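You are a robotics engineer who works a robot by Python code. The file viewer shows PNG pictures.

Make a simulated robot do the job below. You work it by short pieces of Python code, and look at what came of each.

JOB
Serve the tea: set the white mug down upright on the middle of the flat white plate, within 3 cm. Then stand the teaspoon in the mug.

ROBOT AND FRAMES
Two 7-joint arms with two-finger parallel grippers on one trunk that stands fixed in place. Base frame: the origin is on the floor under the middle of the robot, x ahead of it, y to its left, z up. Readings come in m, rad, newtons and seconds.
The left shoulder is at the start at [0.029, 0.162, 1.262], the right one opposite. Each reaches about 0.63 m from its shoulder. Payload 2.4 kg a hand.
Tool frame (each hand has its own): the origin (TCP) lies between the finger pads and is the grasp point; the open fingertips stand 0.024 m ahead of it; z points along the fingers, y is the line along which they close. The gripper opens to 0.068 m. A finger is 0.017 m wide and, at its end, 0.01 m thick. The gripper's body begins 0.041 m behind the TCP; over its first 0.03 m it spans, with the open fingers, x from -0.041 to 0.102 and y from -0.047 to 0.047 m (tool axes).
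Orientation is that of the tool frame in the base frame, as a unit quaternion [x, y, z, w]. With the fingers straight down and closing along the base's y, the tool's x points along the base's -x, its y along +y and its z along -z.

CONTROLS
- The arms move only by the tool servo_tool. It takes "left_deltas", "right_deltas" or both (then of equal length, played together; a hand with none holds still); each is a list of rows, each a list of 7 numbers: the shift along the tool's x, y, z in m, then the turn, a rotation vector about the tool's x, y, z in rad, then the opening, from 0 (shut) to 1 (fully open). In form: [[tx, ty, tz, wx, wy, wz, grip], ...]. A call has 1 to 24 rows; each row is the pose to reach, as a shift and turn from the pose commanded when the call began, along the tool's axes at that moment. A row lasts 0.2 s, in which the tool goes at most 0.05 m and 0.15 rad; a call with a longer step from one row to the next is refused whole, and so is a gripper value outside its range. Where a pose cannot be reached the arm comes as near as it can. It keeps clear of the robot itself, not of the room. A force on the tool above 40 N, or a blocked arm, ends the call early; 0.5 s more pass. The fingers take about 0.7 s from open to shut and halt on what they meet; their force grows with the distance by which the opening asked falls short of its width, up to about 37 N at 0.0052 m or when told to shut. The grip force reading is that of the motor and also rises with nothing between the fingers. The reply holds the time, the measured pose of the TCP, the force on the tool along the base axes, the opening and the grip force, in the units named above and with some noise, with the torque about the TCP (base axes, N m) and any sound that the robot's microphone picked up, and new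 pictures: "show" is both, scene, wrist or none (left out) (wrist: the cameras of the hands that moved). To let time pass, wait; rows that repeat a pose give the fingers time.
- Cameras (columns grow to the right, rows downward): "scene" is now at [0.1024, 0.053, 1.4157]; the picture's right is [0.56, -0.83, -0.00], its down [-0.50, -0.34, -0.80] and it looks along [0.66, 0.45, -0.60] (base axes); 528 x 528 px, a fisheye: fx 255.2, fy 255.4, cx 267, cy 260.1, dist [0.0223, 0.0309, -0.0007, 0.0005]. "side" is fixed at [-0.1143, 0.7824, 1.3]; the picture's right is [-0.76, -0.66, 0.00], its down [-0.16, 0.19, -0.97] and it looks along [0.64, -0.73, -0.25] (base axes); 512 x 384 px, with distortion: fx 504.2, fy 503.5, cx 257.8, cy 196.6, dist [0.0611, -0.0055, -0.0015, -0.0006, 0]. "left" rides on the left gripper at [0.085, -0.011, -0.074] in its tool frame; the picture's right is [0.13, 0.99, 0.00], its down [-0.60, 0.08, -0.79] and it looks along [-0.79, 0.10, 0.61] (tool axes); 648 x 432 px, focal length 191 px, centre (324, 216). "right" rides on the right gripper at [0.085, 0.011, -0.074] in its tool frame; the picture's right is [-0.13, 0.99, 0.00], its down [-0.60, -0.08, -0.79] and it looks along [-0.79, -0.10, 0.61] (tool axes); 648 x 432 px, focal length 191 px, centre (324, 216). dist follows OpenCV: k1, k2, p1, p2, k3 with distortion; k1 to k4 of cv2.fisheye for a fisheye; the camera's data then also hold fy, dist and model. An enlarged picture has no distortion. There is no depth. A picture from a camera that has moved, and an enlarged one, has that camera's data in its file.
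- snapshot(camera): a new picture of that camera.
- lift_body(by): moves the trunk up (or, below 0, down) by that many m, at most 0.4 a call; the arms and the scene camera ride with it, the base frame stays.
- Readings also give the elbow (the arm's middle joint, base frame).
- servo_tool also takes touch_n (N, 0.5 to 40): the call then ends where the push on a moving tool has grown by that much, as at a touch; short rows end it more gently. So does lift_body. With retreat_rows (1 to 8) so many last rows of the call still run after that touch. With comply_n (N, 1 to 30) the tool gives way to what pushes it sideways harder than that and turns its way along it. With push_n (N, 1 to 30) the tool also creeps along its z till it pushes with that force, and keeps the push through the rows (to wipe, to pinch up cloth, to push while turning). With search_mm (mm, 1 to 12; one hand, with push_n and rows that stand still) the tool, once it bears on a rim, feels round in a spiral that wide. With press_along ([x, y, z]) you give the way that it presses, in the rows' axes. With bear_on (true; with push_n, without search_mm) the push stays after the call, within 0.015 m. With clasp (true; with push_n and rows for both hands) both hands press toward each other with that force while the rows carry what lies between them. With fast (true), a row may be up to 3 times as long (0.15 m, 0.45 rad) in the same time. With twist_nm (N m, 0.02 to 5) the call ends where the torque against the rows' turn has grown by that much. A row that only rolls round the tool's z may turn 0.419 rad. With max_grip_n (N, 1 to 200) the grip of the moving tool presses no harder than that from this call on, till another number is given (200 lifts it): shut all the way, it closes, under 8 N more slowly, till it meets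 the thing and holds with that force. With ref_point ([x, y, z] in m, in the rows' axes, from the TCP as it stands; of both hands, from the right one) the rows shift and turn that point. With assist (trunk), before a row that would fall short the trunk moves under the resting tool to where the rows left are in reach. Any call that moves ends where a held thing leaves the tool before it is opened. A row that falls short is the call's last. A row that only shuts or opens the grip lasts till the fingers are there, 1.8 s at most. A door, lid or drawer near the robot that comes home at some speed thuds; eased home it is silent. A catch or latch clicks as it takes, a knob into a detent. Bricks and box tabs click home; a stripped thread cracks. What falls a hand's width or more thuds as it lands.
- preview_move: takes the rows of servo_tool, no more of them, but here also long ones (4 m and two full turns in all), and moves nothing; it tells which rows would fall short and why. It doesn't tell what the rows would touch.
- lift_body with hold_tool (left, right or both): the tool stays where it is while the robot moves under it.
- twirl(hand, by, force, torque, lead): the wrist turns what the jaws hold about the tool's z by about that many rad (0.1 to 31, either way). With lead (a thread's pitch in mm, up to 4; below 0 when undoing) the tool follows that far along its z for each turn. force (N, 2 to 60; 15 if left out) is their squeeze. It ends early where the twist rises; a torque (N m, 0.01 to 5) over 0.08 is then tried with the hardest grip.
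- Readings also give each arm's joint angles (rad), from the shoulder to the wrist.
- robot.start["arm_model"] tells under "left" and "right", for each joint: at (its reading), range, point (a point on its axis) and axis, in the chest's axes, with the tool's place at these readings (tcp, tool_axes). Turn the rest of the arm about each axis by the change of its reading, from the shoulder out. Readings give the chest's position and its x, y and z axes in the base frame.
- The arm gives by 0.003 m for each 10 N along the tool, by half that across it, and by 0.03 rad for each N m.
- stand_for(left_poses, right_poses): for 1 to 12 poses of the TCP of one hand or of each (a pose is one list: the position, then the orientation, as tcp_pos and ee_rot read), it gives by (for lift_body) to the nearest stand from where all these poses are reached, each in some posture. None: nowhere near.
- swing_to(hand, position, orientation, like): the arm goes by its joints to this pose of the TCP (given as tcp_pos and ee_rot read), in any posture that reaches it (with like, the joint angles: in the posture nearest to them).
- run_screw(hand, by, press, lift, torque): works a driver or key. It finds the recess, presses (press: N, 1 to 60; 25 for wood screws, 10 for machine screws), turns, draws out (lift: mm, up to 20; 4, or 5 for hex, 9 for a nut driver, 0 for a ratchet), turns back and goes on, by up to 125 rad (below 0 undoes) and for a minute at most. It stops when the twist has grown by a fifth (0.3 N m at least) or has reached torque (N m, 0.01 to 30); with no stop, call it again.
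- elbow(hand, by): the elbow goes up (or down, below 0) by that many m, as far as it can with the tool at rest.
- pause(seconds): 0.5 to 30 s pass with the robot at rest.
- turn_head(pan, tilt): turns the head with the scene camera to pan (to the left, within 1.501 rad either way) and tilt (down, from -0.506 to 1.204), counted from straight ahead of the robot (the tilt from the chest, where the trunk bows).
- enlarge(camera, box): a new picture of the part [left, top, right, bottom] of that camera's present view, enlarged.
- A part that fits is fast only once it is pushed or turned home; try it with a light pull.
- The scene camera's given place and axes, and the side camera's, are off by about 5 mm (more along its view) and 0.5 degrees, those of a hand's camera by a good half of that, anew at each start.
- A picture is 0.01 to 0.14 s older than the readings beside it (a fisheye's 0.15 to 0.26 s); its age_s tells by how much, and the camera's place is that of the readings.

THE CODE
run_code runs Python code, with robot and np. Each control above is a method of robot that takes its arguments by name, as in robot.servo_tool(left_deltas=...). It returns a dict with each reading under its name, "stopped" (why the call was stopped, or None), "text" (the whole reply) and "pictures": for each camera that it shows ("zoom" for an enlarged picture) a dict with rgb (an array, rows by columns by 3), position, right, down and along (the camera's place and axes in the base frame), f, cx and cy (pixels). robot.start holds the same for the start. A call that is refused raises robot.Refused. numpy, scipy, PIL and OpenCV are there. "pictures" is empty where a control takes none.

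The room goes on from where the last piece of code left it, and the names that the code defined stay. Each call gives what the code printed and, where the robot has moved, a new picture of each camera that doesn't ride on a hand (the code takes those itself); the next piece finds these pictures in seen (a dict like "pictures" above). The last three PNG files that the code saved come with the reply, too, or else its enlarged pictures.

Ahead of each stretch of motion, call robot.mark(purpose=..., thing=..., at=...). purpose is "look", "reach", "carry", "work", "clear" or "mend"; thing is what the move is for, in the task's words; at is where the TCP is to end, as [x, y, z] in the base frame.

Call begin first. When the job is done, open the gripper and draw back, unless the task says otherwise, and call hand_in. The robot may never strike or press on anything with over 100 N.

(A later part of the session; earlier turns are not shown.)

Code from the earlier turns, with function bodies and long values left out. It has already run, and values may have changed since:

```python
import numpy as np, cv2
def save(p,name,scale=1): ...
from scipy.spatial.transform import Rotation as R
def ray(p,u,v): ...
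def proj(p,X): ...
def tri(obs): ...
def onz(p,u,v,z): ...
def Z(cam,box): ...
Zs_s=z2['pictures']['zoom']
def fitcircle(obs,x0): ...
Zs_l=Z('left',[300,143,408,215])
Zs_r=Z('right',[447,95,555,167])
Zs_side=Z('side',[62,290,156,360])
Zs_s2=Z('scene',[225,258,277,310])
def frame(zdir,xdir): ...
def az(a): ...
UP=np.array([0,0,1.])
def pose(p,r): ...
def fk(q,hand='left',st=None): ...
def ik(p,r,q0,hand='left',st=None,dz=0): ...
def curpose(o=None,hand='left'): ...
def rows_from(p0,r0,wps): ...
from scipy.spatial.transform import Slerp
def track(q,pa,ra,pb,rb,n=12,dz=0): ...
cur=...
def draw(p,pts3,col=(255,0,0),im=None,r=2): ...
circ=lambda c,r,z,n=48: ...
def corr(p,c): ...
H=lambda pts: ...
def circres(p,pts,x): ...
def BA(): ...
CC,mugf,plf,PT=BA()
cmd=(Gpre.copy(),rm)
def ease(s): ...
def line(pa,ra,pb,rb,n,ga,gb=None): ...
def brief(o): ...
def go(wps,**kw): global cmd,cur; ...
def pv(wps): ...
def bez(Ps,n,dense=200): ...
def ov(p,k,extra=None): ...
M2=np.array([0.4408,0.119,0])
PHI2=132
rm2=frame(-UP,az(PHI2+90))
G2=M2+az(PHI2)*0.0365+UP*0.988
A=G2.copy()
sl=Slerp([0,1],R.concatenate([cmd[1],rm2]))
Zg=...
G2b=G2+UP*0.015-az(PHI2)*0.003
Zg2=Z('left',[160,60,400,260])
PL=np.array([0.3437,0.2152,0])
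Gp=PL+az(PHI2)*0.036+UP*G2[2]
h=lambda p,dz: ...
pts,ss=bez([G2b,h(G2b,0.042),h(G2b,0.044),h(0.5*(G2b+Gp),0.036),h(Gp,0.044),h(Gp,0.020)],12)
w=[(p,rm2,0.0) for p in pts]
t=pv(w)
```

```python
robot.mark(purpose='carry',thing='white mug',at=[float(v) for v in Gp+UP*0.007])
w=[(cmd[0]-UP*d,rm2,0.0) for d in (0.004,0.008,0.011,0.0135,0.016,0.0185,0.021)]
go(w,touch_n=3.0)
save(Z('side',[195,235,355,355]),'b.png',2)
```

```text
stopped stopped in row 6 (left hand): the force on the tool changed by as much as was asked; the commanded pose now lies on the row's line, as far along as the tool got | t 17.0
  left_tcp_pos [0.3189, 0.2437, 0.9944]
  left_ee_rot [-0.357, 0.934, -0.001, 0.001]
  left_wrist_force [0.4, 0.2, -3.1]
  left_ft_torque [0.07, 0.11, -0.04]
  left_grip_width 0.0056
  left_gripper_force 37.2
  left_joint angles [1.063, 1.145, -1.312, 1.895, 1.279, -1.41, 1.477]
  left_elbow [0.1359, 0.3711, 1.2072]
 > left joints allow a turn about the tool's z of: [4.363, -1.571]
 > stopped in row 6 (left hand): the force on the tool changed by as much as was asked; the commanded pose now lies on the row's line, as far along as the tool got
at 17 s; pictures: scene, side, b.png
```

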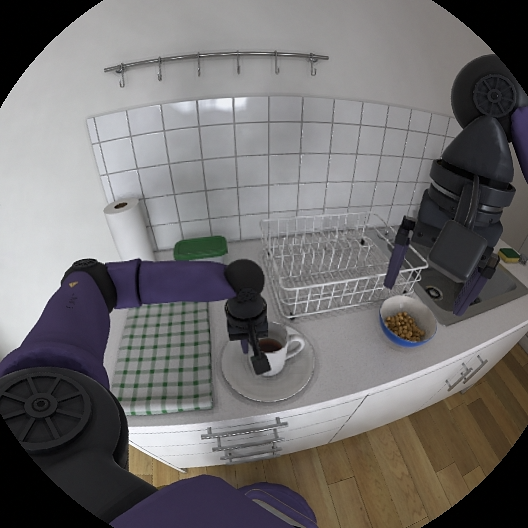

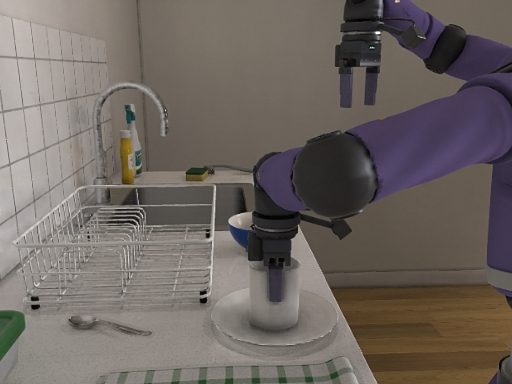

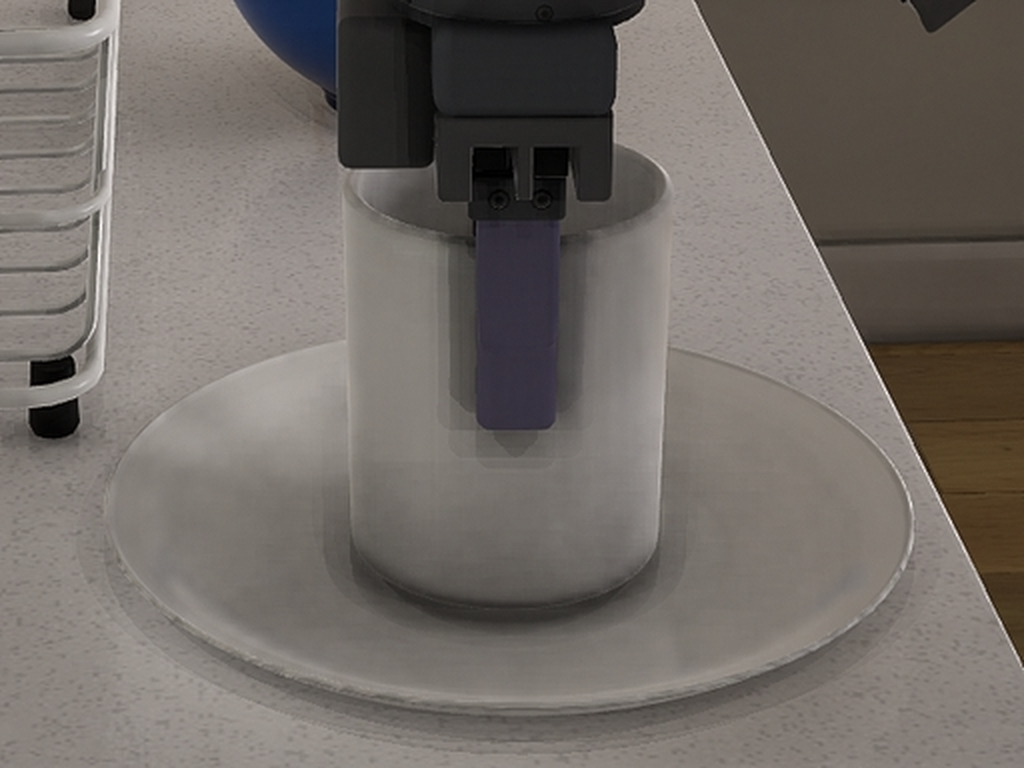

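```python
def plane(p,a,b):
    o,d1=ray(p,*a);_,d2=ray(p,*b);n=np.cross(d1,d2);n/=np.linalg.norm(n);return n,n@o
pls=[plane(corr(Zs_s,CC[2]),(325,15),(398,215)),plane(corr(Zs_r,CC[1]),(190,315),(268,430)),plane(corr(Zs_l,CC[0]),(60,290),(235,428))]
RAIL=[]
for x in (0.47,0.52,0.57):
    A=np.array([n[1:] for n,_ in pls]); b=np.array([c-n[0]*x for n,c in pls]); s=np.linalg.lstsq(A,b,rcond=None)[0]; RAIL.append(np.r_[x,s]); print('rail',RAIL[-1].round(4),(A@s-b).round(4))
print('corner',tri([(corr(Zs_s,CC[2]),420,246),(corr(Zs_r,CC[1]),150,283),(corr(Zs_l,CC[0]),15,266)]))
SE=PT['end'].copy(); sd=PT['tip']-SE; print('len',np.linalg.norm(sd)); sd[2]=0; sd/=np.linalg.norm(sd); sn=np.cross(UP,sd); print(np.degrees(np.arctan2(sd[1],sd[0])))
q=corr(Zs_side,CC[3])
for u,v in H([(965,472),(900,474),(820,458),(740,434),(660,404),(570,374),(480,348),(400,328),(230,402),(80,315)]):
    o,d=ray(q,u,v); X=o+d*((SE-o)@sn)/(d@sn); print('along',round((X-SE)@sd,4),'z',round(X[2],4))
q=corr(Zs_s2,CC[2])
for a,b in (((226,398),(249,400)),((236,350),(259,353)),((249,300),(268,303)),((263,250),(276,252))):
    A=onz(q,*a,0.914);B=onz(q,*b,0.914); print('along',round(((A+B)/2-SE)@sd,4),'w',round(abs((A-B)@sn),4),'off',round(((A+B)/2-SE)@sn,4))
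```

```text
rail [0.47   0.2677 1.0311] [0.0003 0.0001 0.0001]
rail [0.52   0.3158 1.0245] [0.0004 0.0002 0.0002]
rail [0.57   0.3639 1.018 ] [0.0005 0.0003 0.0003]
corner (array([0.45443491, 0.24751825, 1.0345992 ]), [0.0015, 0.0015, 0.0005])
len 0.1395089975272488
26.467245236616936
along 0.0003 z 0.9131
along 0.0103 z 0.9114
along 0.0224 z 0.9121
along 0.0346 z 0.9141
along 0.0467 z 0.917
along 0.0606 z 0.9197
along 0.0745 z 0.9219
along 0.0871 z 0.9233
along 0.1157 z 0.9077
along 0.1391 z 0.9183
along 0.0018 w 0.008 off -0.0012
along 0.0246 w 0.0083 off -0.0003
along 0.05 w 0.0071 off 0.0005
along 0.0771 w 0.005 off 0.0013
at 17 s; pictures: none, as the robot has not moved
```

```python
pm=cmd[0].copy(); cmd=(pm,rm2)
top=pm+UP*0.058
w=[(pm-UP*0.0008,rm2,0.0),(pm-UP*0.0008,rm2,0.4)]+line(pm,rm2,top,rm2,4,0.4)
t=pv(w)
if 'short' not in t:
    robot.mark(purpose='clear',thing='white mug',at=[float(v) for v in top])
    go(w)
    L5=robot.snapshot(camera='left')['pictures']['left']
    save(draw(corr(L5,CC[0]),np.r_[circ(PL,plf[3],plf[2],64),circ(PL,0.0395,1.0117)],r=1),'a.png',2)
TILT=np.radians(30); ZC=0.909
rs=frame(-UP*np.cos(TILT)+sd*np.sin(TILT),-sd)
corner=np.r_[(SE+sd*0.033)[:2],ZC]
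S=corner-rs.apply([0.0085,0,0.024]); Spre=S-rs.apply([0,0,0.045])
def body_pts():
    P=[[x,y,z] for x in (-0.041,0.0,0.025) for y in (-0.047,0,0.047) for z in (-0.041,-0.07,-0.1)]
    P+=[[x,y,z] for x in (-0.0085,0.0085) for y in (-0.028,0.028) for z in (0.024,0,-0.024)]
    c=np.array([0.099,-0.013,-0.085]); ex=np.array([0.13,0.99,0]);ey=np.array([-0.6,0.08,-0.79]);ez=np.array([-0.79,0.1,0.61])
    P+=[c+0.018*(a*ex+b*ey+d*ez) for a in (-1,0,1) for b in (-1,0,1) for d in (-1,1)]
    return np.array(P)
BP=body_pts()
def clear(p,r):
    X=p+r.apply(BP); dr=np.linalg.norm(X[:,:2]-PL[:2],axis=1)
    dm=np.hypot(np.maximum(dr-0.04,0),np.maximum(X[:,2]-1.012,0)).min()
    dp=np.hypot(np.maximum(dr-0.099,0),np.maximum(X[:,2]-0.931,0)).min()
    dd=(X[:,:2]-[0.47,0.2677])@np.array([-0.692,0.721]); df=(X[:,:2]-[0.45,0.245])@np.array([-0.721,-0.692])
    dk=np.hypot(np.maximum(np.maximum(dd,df),0),np.maximum(X[:,2]-1.035,0)).min()
    return np.round([dm,dp,dk,X[:,2].min()-ZC],3)
pts,ss=bez([top,top+np.array([0.01,0.04,0.02]),Spre+np.array([-0.05,0.0,0.10]),Spre-rs.apply([0,0,0.04]),Spre],11)
sl=Slerp([0,1],R.concatenate([rm2,rs]))
w_sp=[(p,sl(s),0.4) for p,s in zip(pts,ss)]
for p,r,g in w_sp+[(S,rs,0.4)]: print(p.round(3),clear(p,r))
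pv(w_sp+[(S-UP*0.004,rs,0.4)])
```

```text
every row is in reach
stopped None | t 19.2
  left_tcp_pos [0.3167, 0.2429, 1.0524]
  left_ee_rot [-0.359, 0.933, -0.001, 0.001]
  left_wrist_force [-0.4, 0.2, 0.1]
  left_ft_torque [0.02, -0.03, -0.01]
  left_grip_width 0.0269
  left_gripper_force 0.0
  left_joint angles [1.175, 1.187, -1.223, 1.979, 1.4, -1.578, 1.496]
  left_elbow [0.1351, 0.3745, 1.2233]
 > left joints allow a turn about the tool's z of: [4.363, -1.396]
[0.32  0.249 1.055] [0.019 0.099 0.081 0.121]
[0.327 0.261 1.059] [0.023 0.103 0.069 0.125]
[0.34  0.28  1.062] [0.026 0.106 0.07  0.128]
[0.359 0.3   1.062] [0.037 0.106 0.071 0.128]
[0.381 0.321 1.057] [0.059 0.102 0.07  0.123]
[0.405 0.339 1.046] [0.065 0.094 0.065 0.111]
[0.428 0.351 1.029] [0.043 0.089 0.058 0.095]
[0.446 0.359 1.009] [0.022 0.088 0.043 0.075]
[0.458 0.362 0.991] [0.009 0.068 0.029 0.057]
[0.465 0.365 0.978] [0.014 0.051 0.024 0.044]
[0.468 0.366 0.973] [0.016 0.045 0.023 0.039]
[0.488 0.376 0.934] [0.031 0.009 0.016 0.   ]
every row is in reach
at 19 s; pictures: scene, side, a.png
```

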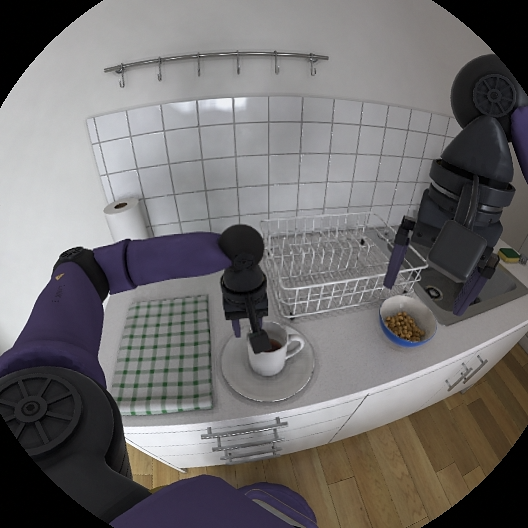

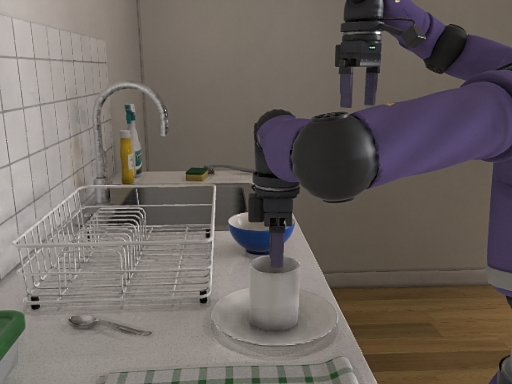

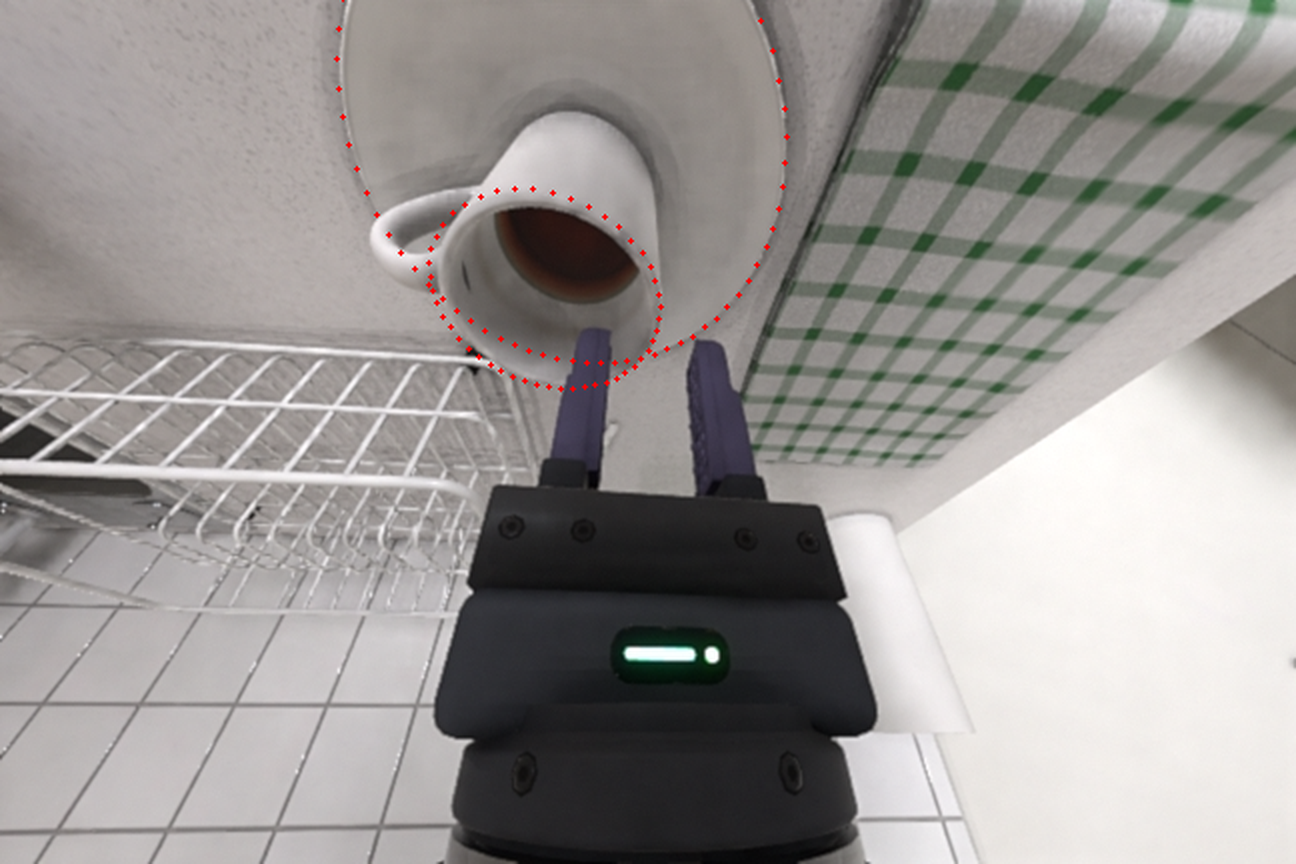

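```python
TILT=np.radians(29)
rs=frame(-UP*np.cos(TILT)+sd*np.sin(TILT),-sd)
S=corner-rs.apply([0.0085,0,0.024]); Spre=S+UP*0.028-sd*0.004
pts,ss=bez([top,top+np.array([0.02,0.05,0.02]),Spre+np.array([-0.04,0.01,0.12]),Spre+np.array([-0.005,0.008,0.06]),Spre],11)
sl=Slerp([0,1],R.concatenate([rm2,rs]))
w_sp=[(p,sl(s),0.4) for p,s in zip(pts,ss)]
cl=np.array([clear(p,r) for p,r,g in w_sp+[(S,rs,0.4)]]); print(cl)
t=pv(w_sp+[(S-UP*0.004,rs,0.4)])
if 'short' not in t and cl[:,0].min()>0.017 and cl[:,2].min()>0.013:
    robot.mark(purpose='reach',thing='teaspoon',at=[float(v) for v in S])
    go(w_sp)
    L6=robot.snapshot(camera='left')['pictures']['left']; save(L6,'a.png',2)
    Zsp_l=Z('left',[270,130,390,250]); save(Zsp_l,'b.png',2)
    Zsp_side=Z('side',[50,220,250,370]); save(Zsp_side,'c.png',2)
```

```text
[[0.018 0.099 0.08  0.121]
 [0.023 0.104 0.065 0.126]
 [0.028 0.108 0.069 0.13 ]
 [0.047 0.11  0.07  0.131]
 [0.078 0.108 0.068 0.128]
 [0.075 0.11  0.063 0.119]
 [0.06  0.113 0.055 0.101]
 [0.034 0.096 0.039 0.076]
 [0.028 0.066 0.022 0.051]
 [0.029 0.046 0.018 0.034]
 [0.028 0.038 0.017 0.028]
 [0.031 0.011 0.016 0.   ]]
every row is in reach
stopped None | t 22.4
  left_tcp_pos [0.485, 0.3734, 0.9639]
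  left_ee_rot [-0.221, 0.943, 0.057, 0.244]
  left_wrist_force [0.2, -0.6, 0.8]
  left_ft_torque [-0.02, 0.02, -0.01]
  left_grip_width 0.0269
  left_gripper_force 0.1
  left_joint angles [1.08, 0.78, -1.208, 0.827, 1.018, -0.866, 0.618]
  left_elbow [0.1929, 0.3105, 1.1757]
 > left joints allow a turn about the tool's z of: [3.665, -2.443]
at 22 s; pictures: scene, side, a.png, b.png, c.png
```

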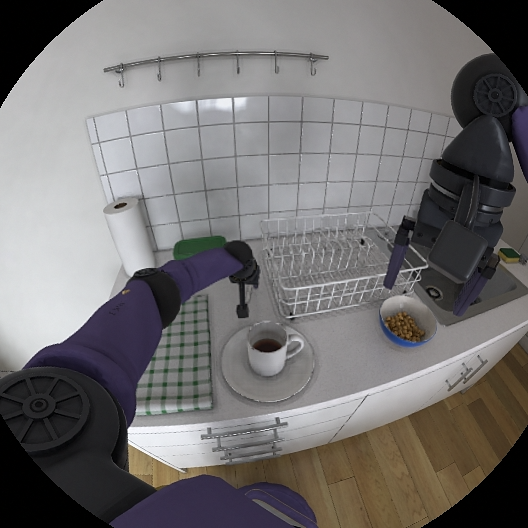

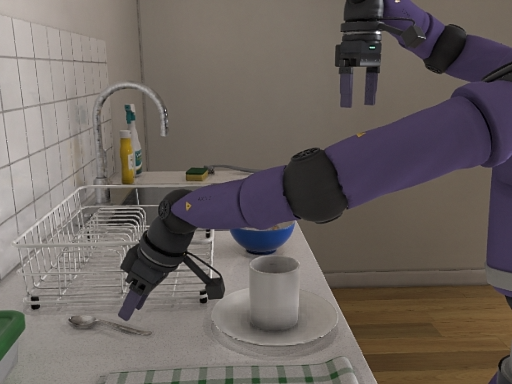

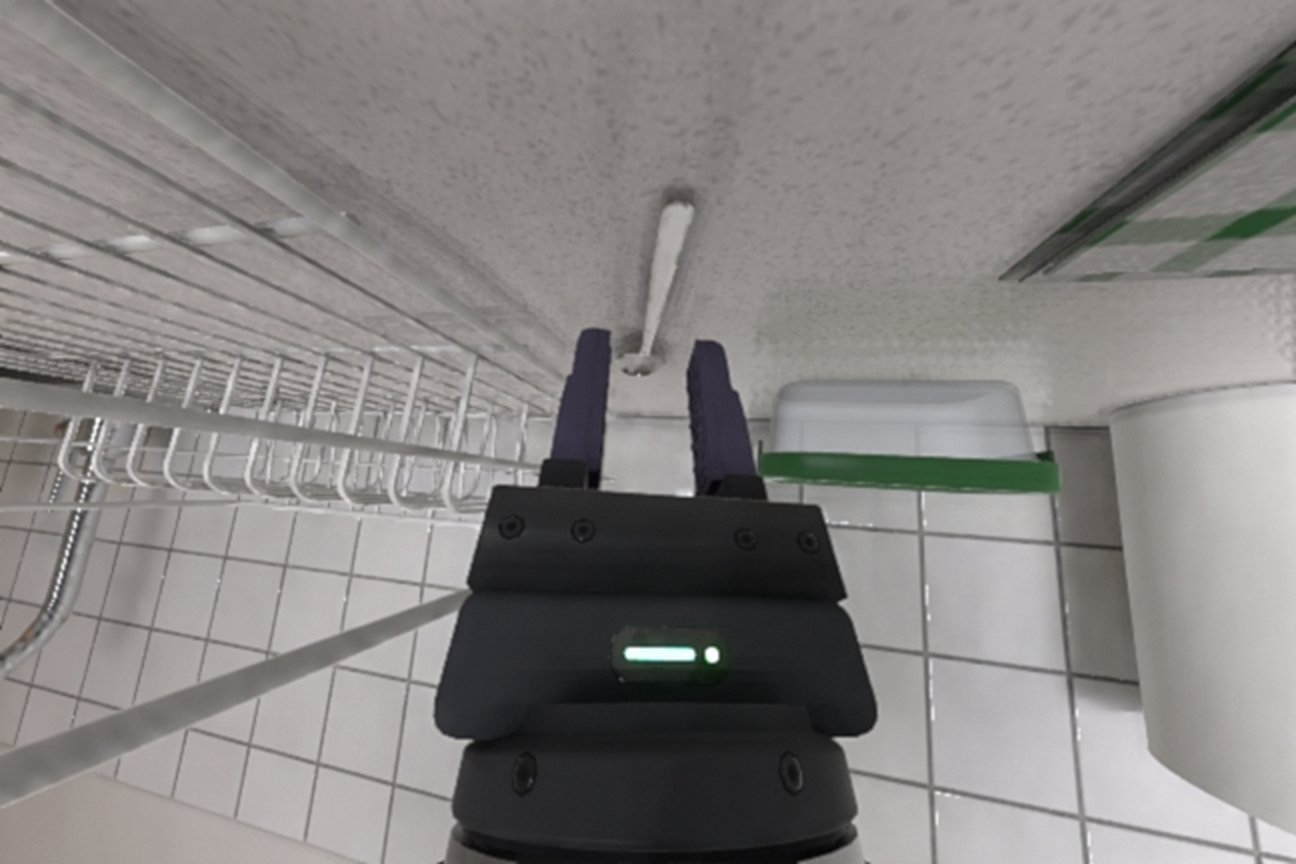

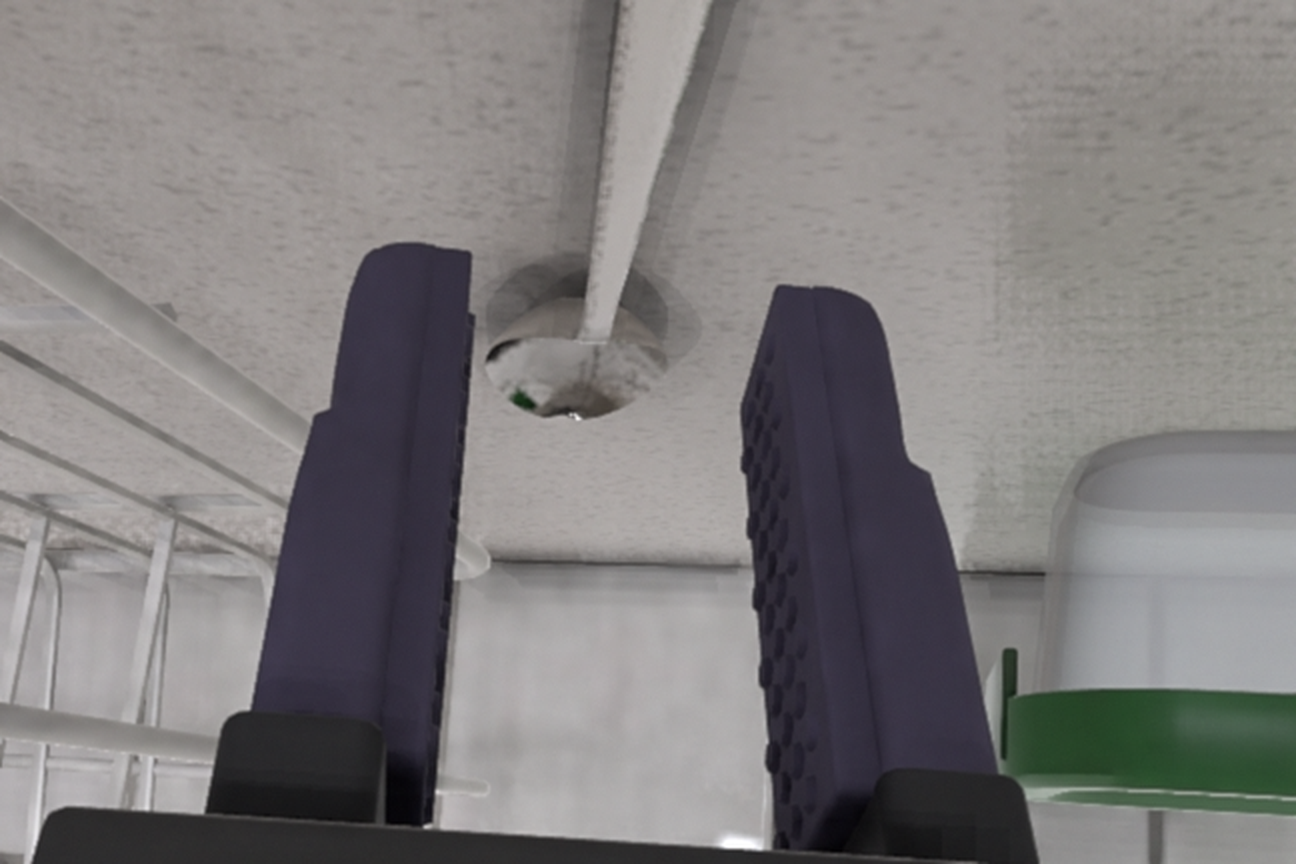

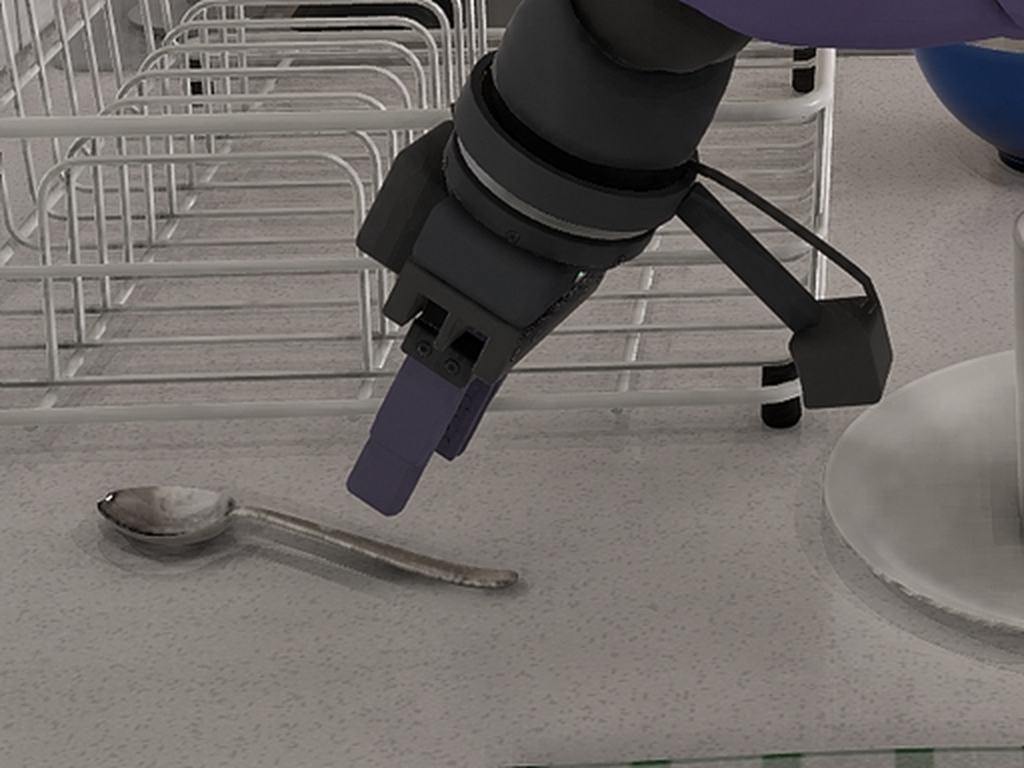

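```python
ql=corr(L6,CC[0]); qz=corr(Zsp_l,CC[0]); qs=corr(Zs_side,CC[3])
e=tri([(ql,339.5,102),(qs,484,238)]); n_=tri([(qz,297.5,170),(qs,183,163)]); t_=tri([(qz,287,208),(qs,38,157)])
for nm,(X,er) in (('end',e),('neck',n_),('tip',t_)): print(nm,X.round(4),er,'along',round((X-SE)@sd,4),'lat',round((X-SE)@sn,4))
pc,rc=curpose(); print('meas-cmd',(pc-cmd[0]).round(4))
c_=pc+rc.apply([0.0085,0,0.024]); print('corner',c_.round(4),(c_-SE)@sd,(c_-SE)@sn)
print('pred fingers',proj(qz,pc+rc.apply([[0.0085,-0.0135,0.024],[0.0085,0.0135,0.024]]))*2)
print('pred side',proj(corr(Zsp_side,CC[3]),pc+rc.apply([[0.0085,0.0235,0.024],[-0.0085,0.0235,0.024]]))*2)
```

```text
end [0.4651 0.3621 0.9123] [0.0012, 0.0012] along 0.0017 lat -0.002
neck [0.5459 0.4041 0.9225] [0.0001, 0.0001] along 0.0927 lat -0.0004
tip [0.5867 0.4261 0.9192] [0.0002, 0.0002] along 0.139 lat 0.0011
meas-cmd [ 0.0001 -0.0008  0.0018]
corner [0.4888 0.3753 0.9388] 0.028714078455717724 -0.000764536999997319
pred fingers [[507.75404198 254.15419312]
 [805.23877316 287.29736243]]
pred side [[384.57109603 522.45814894]
 [336.28673095 490.10011376]]
at 22 s; pictures: none, as the robot has not moved
```

```python
S=S+sn*0.0018+sd*0.001
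p_=cmd[0]
w=[]
for dz in (0.023,0.018,0.013,0.008,0.0045,0.002,-0.0005,-0.003,-0.0055):
    f=min(1,(0.028-dz)/0.018); p=p_+(S-p_)*f; p[2]=S[2]+dz; w.append((p,rs,0.4))
t=pv(w)
if 'short' not in t:
    robot.mark(purpose='reach',thing='teaspoon',at=[float(v) for v in S])
    go(w,touch_n=2.5)
    pc,rc=curpose(); print('corner',(pc+rc.apply([0.0085,0,0.024])).round(4))
    save(Z('left',[255,120,399,216]),'b.png',2)
    save(Z('side',[60,265,200,370]),'c.png',2)
```

```text
every row is in reach
stopped stopped in row 9 (left hand): the force on the tool changed by as much as was asked; the commanded pose now lies on the row's line, as far along as the tool got | t 24.7
  left_tcp_pos [0.4917, 0.3767, 0.9356]
  left_ee_rot [-0.221, 0.942, 0.057, 0.246]
  left_wrist_force [-0.3, -0.7, 3.4]
  left_ft_torque [0.07, 0.03, 0.0]
  left_grip_width 0.0269
  left_gripper_force 0.2
  left_joint angles [1.073, 0.607, -1.169, 0.476, 1.089, -0.737, 0.412]
  left_elbow [0.2194, 0.2803, 1.1637]
 > left joints allow a turn about the tool's z of: [3.316, -2.618]
 > stopped in row 9 (left hand): the force on the tool changed by as much as was asked; the commanded pose now lies on the row's line, as far along as the tool got
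corner [0.4956 0.3786 0.9105]
at 25 s; pictures: scene, side, b.png, c.png
```

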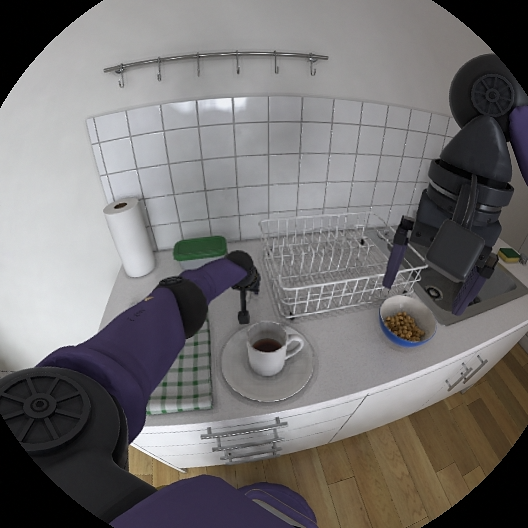

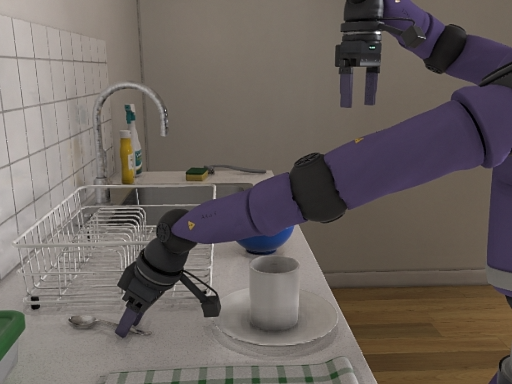

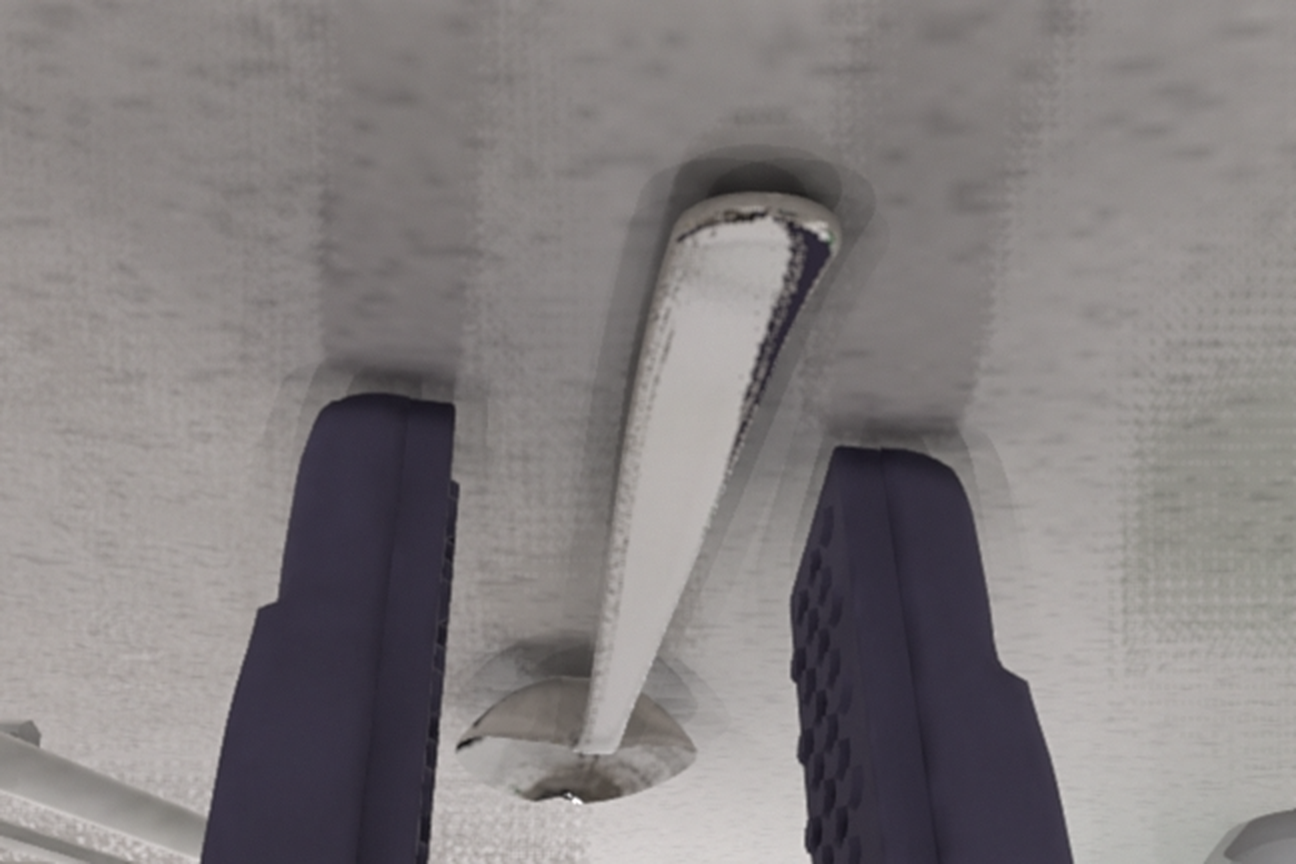

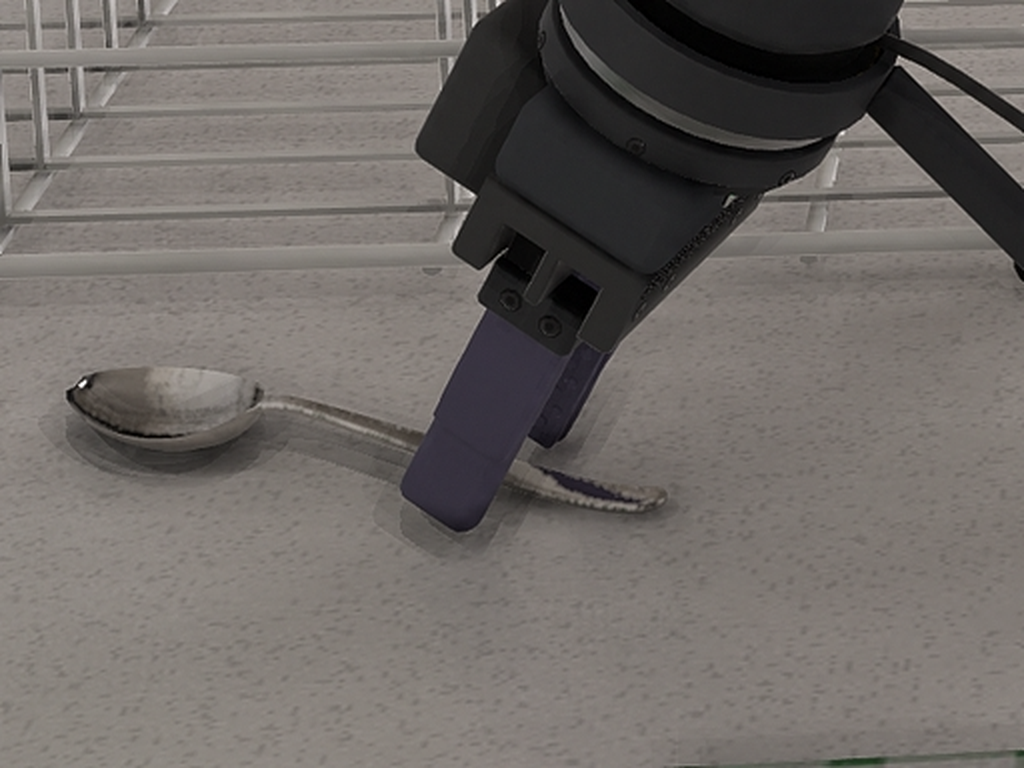

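```python
cmd=(cmd[0].copy(),rs)
robot.mark(purpose='reach',thing='teaspoon',at=[float(v) for v in cmd[0]])
go([(cmd[0].copy(),rs,0.0)])
Zc1=Z('left',[255,120,399,216]); save(Zc1,'b.png',2)
Zc1s=Z('side',[60,265,200,370]); save(Zc1s,'c.png',2)
```

```text
stopped None | t 25.5
  left_tcp_pos [0.4913, 0.3776, 0.9362]
  left_ee_rot [-0.222, 0.942, 0.057, 0.245]
  left_wrist_force [-1.1, 0.4, 2.3]
  left_ft_torque [0.03, -0.02, 0.0]
  left_grip_width 0.0069
  left_gripper_force 36.8
  left_joint angles [1.08, 0.595, -1.162, 0.443, 1.101, -0.733, 0.384]
  left_elbow [0.218, 0.2757, 1.1617]
 > left joints allow a turn about the tool's z of: [3.316, -2.618]
at 26 s; pictures: scene, side, b.png, c.png
```

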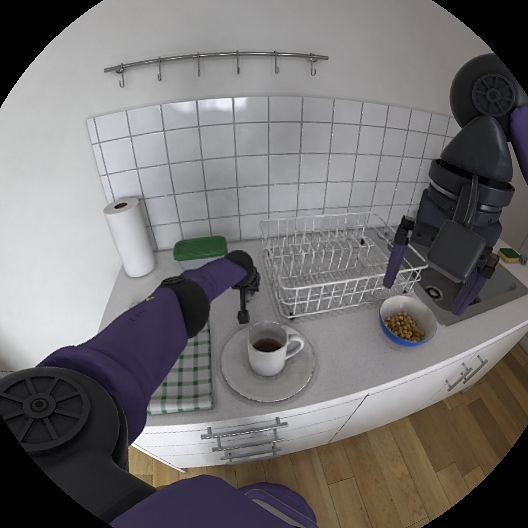

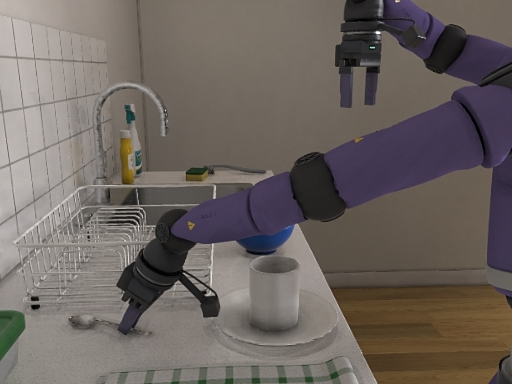

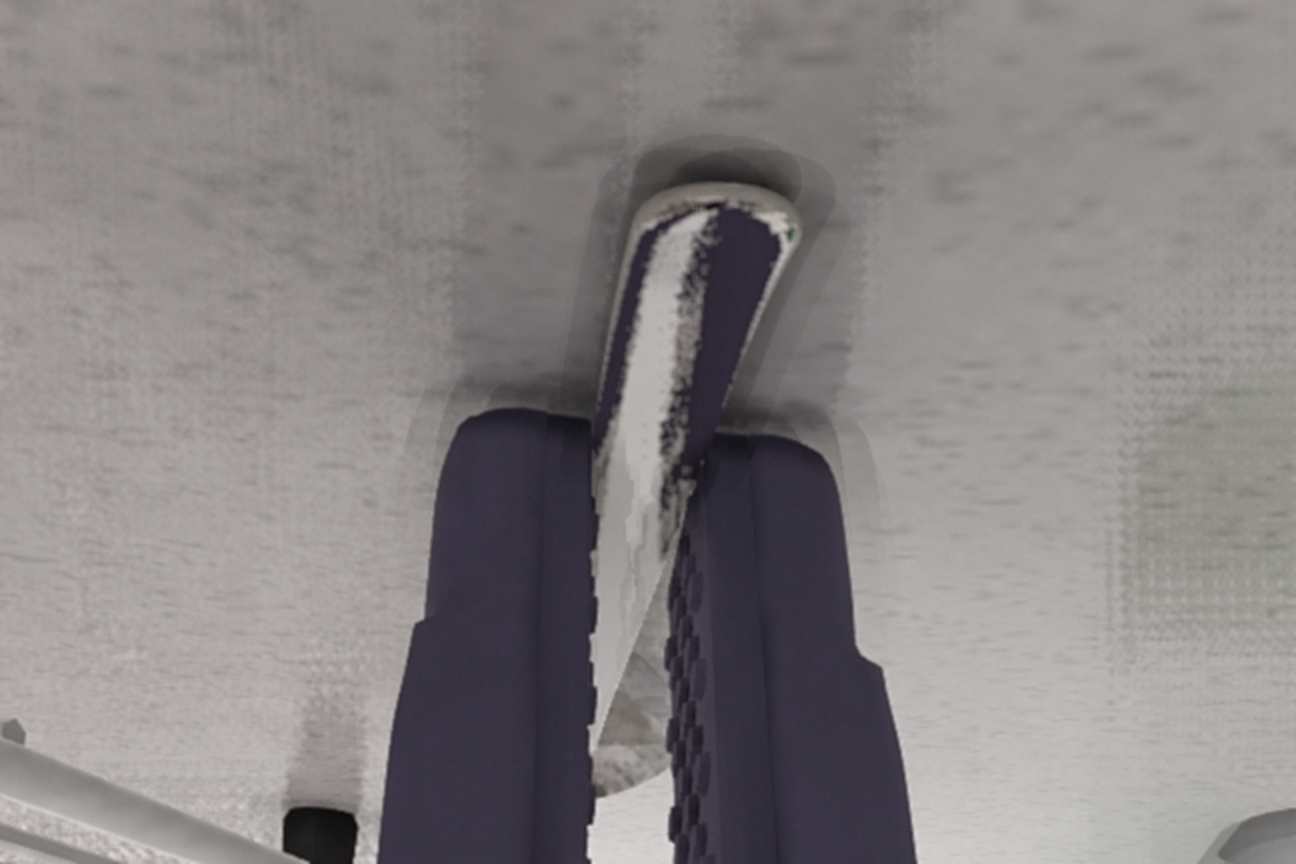

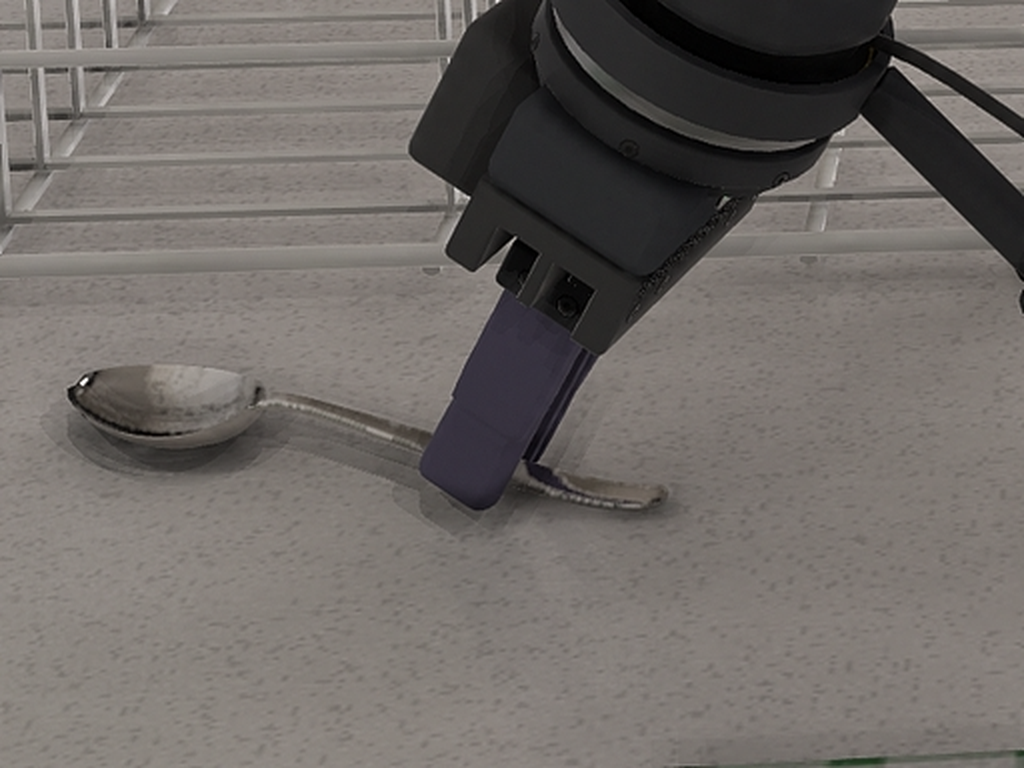

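```python
Sg=cmd[0].copy(); pg,rg_=curpose()
tipT=rg_.inv().apply(PT['tip']-pg); endT=rg_.inv().apply(PT['end']+sd*0.001-pg); neckT=rg_.inv().apply(PT['neck']-pg)
for v in (tipT,endT,neckT): v[1]=0
print(tipT.round(4),neckT.round(4),endT.round(4))
S1=Sg+UP*0.05-sd*0.004+sn*0.004
w=line(Sg,rs,S1,rs,5,0.0)
print([clear(p,r) for p,r,g in w])
t=pv(w)
if 'short' not in t:
    robot.mark(purpose='carry',thing='teaspoon',at=[float(v) for v in S1])
    go(w)
    pc,rc=curpose()
    Zc2=Z('left',[255,120,399,216]); save((0.5*Zc1['rgb']+0.5*Zc2['rgb']).astype(np.uint8),'b.png',2)
    Zc2s=Z('side',[55,225,195,330]); save(draw(corr(Zc2s,CC[3]),pc+rc.apply([tipT,neckT,endT]),r=1),'c.png',2)
```

```text
[-0.0853  0.      0.0674] [-0.0458  0.      0.0408] [0.0386 0.     0.0055]
[array([0.033, 0.018, 0.014, 0.007]), array([0.033, 0.03 , 0.016, 0.019]), array([0.033, 0.044, 0.017, 0.034]), array([0.033, 0.057, 0.018, 0.046]), array([0.033, 0.062, 0.02 , 0.051])]
every row is in reach
stopped None | t 26.9
  left_tcp_pos [0.4837, 0.3787, 0.9858]
  left_ee_rot [-0.222, 0.942, 0.057, 0.245]
  left_wrist_force [-0.6, -0.9, -0.3]
  left_ft_torque [0.01, -0.02, -0.04]
  left_grip_width 0.0069
  left_gripper_force 37.0
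  left_joint angles [1.098, 0.836, -1.176, 0.918, 1.004, -0.934, 0.63]
  left_elbow [0.1923, 0.3198, 1.1844]
 > left joints allow a turn about the tool's z of: [3.665, -2.618]
at 27 s; pictures: scene, side, b.png, c.png
```

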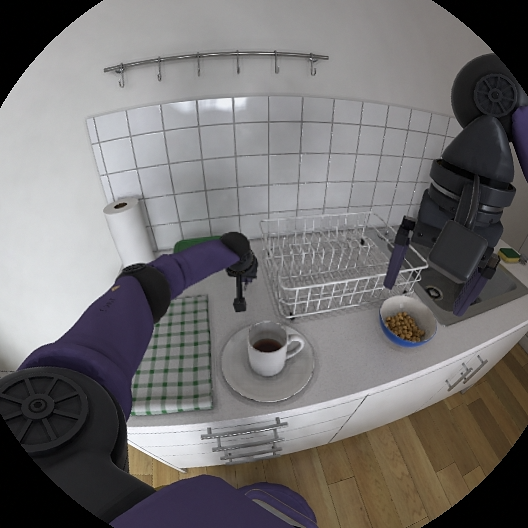

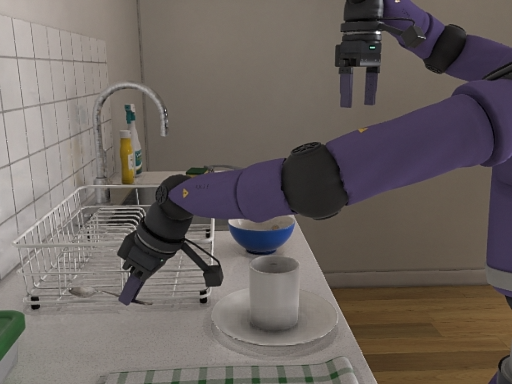

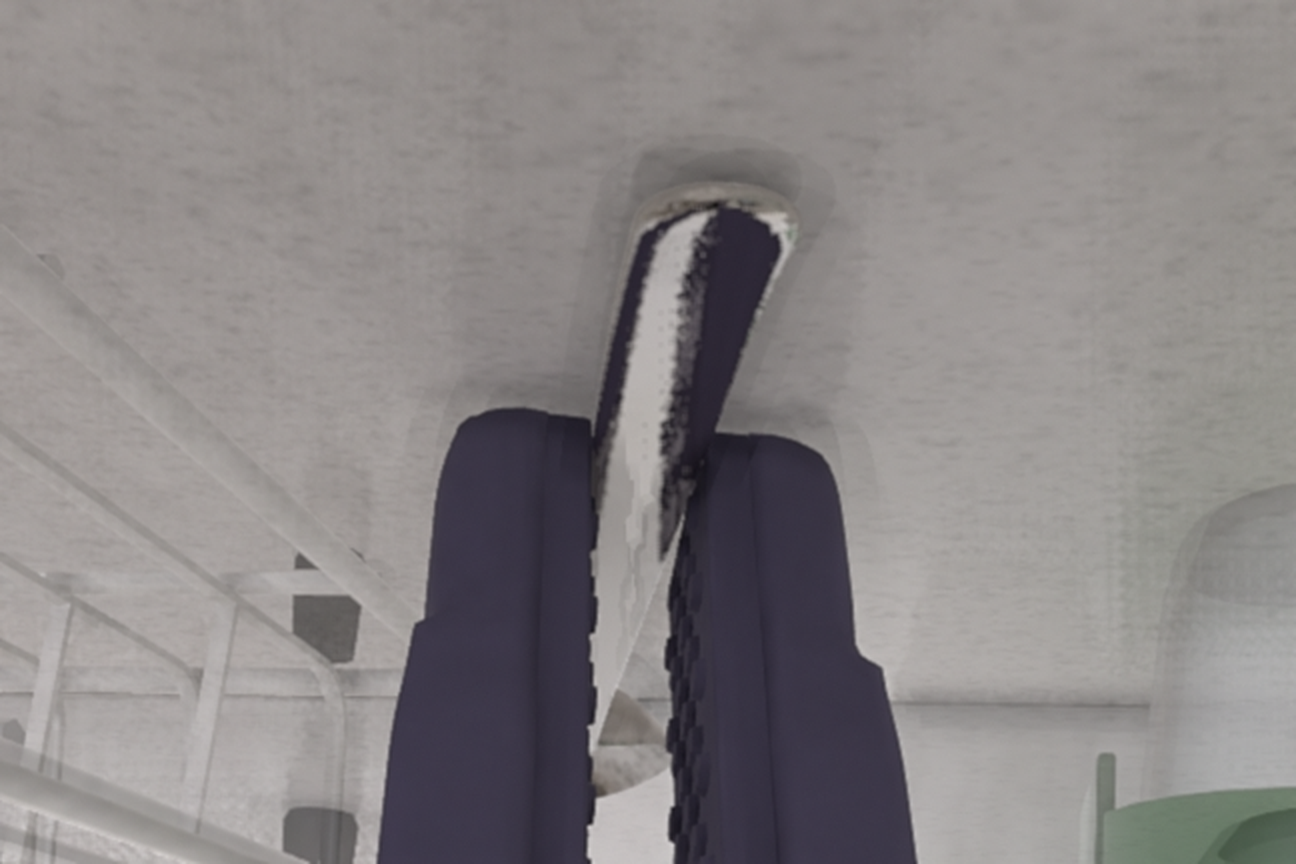

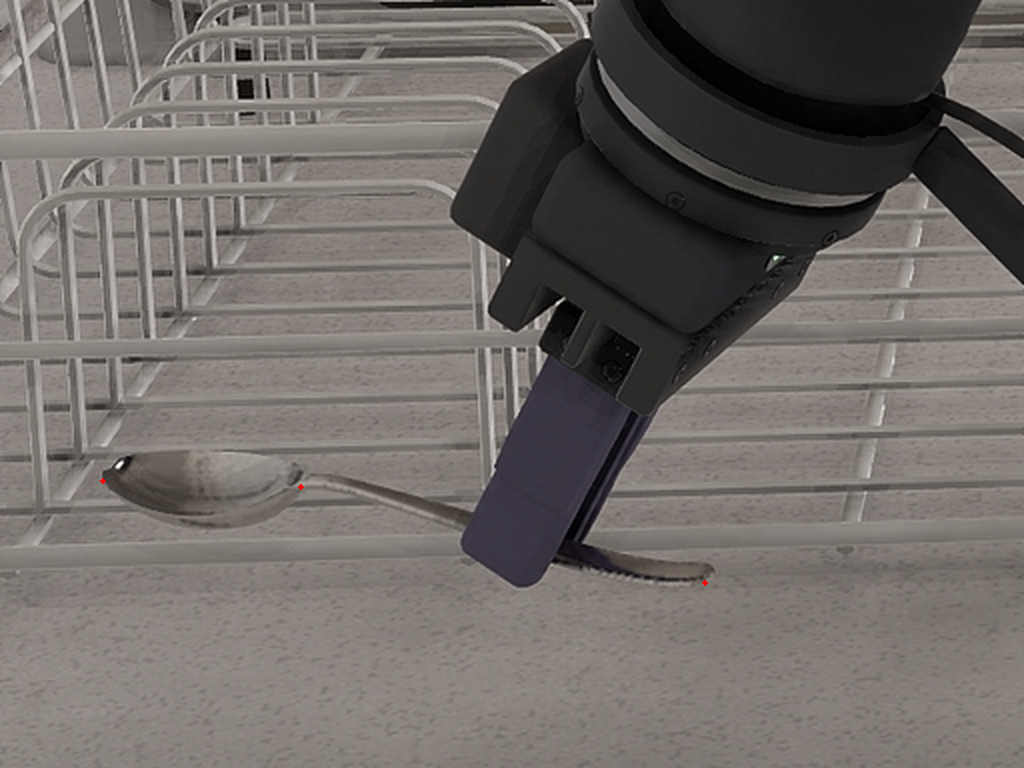

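```python
Zf_s=Z('scene',[212,300,324,412]); Zf_side=Z('side',[195,235,355,355])
save(draw(corr(Zf_s,CC[2]),np.r_[circ(PL,plf[3],plf[2],64),circ(PL,0.0395,1.0117)],r=1),'a.png',2)
save(draw(corr(Zf_side,CC[3]),np.r_[circ(PL,plf[3],plf[2],64),circ(PL,0.0395,1.0117)],r=1),'b.png',2)
MC=PL+az(132)*0.001
axT=(tipT-endT)/np.linalg.norm(tipT-endT)
SPT=np.array([tipT,endT,neckT]+[0.5*(tipT+neckT)+np.array([0.004,s*0.015,0.006]) for s in (-1,1)])
def drop(beta,lam,tipz,off=-0.016):
    l=np.radians(lam); s_w=-UP*np.cos(l)-az(beta)*np.sin(l)
    rr=R.align_vectors([s_w,-np.cross(UP,az(beta))],[axT,[0,1,0]])[0]
    return MC+az(beta)*off+UP*tipz-rr.apply(tipT),rr
def spclear(p,r):
    global BP
    B=BP; BP=SPT; c=clear(p,r); BP=B; return c
for beta in (240,255,270):
    Pp,rd=drop(beta,21,1.035); Pd,_=drop(beta,21,0.92)
    pts,ss=bez([S1,S1+np.array([-0.01,0.01,0.10]),Pp+np.array([0.05,0.06,0.025]),Pp],16)
    sl=Slerp([0,1],R.concatenate([rs,rd]))
    w=[(p,sl(0.5*(s+(i+1)/16) if 0<i<14 else (s*1.5 if i==0 else s)),0.0) for i,(p,s) in enumerate(zip(pts,ss))]
    w=[(p,sl(s),0.0) for p,s in zip(pts,ss)]
    print(beta,Pp.round(3),rd.apply([0,0,1]).round(2),np.degrees((rd*rs.inv()).magnitude()))
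    print(np.min([clear(p,r) for p,r,g in w],0),np.min([spclear(p,r) for p,r,g in w],0),clear(Pd,rd))
    pv(w+line(Pp,rd,Pd,rd,4,0.0))
    qq=np.array(cur['left_joint angles'])
    for p,r,g in w: qq=ik(p,r,qq)[0]
    print(qq.round(2),ik(Pd,rd,qq)[0].round(2))
```

```text
240 [0.342 0.215 1.142] [-0.34 -0.58 -0.74] 77.98464443014251
[0.033 0.067 0.022 0.055] [0.023 0.096 0.03  0.056] [0.    0.073 0.03  0.095]
every row is in reach
[ 1.28  0.95 -1.01  1.3   2.07 -1.91  1.53] [ 1.05  0.88 -1.09  1.16  1.95 -1.7   1.26]
255 [0.343 0.215 1.142] [-0.17 -0.65 -0.74] 84.53432560054011
[0.032 0.067 0.022 0.055] [0.023 0.096 0.031 0.056] [0.    0.073 0.04  0.095]
every row is in reach
[ 1.12  1.04 -0.83  1.46  2.04 -1.76  1.77] [ 0.88  0.98 -0.9   1.33  1.94 -1.55  1.51]
270 [0.343 0.215 1.142] [-0.   -0.68 -0.74] 92.7174255640765
[0.032 0.067 0.022 0.055] [0.023 0.096 0.031 0.056] [0.    0.073 0.05  0.095]
every row is in reach
[ 1.04  1.17 -0.81  1.63  2.06 -1.52  1.99] [ 0.79  1.11 -0.9   1.51  1.98 -1.29  1.72]
at 27 s; pictures: scene, side, a.png, b.png
```

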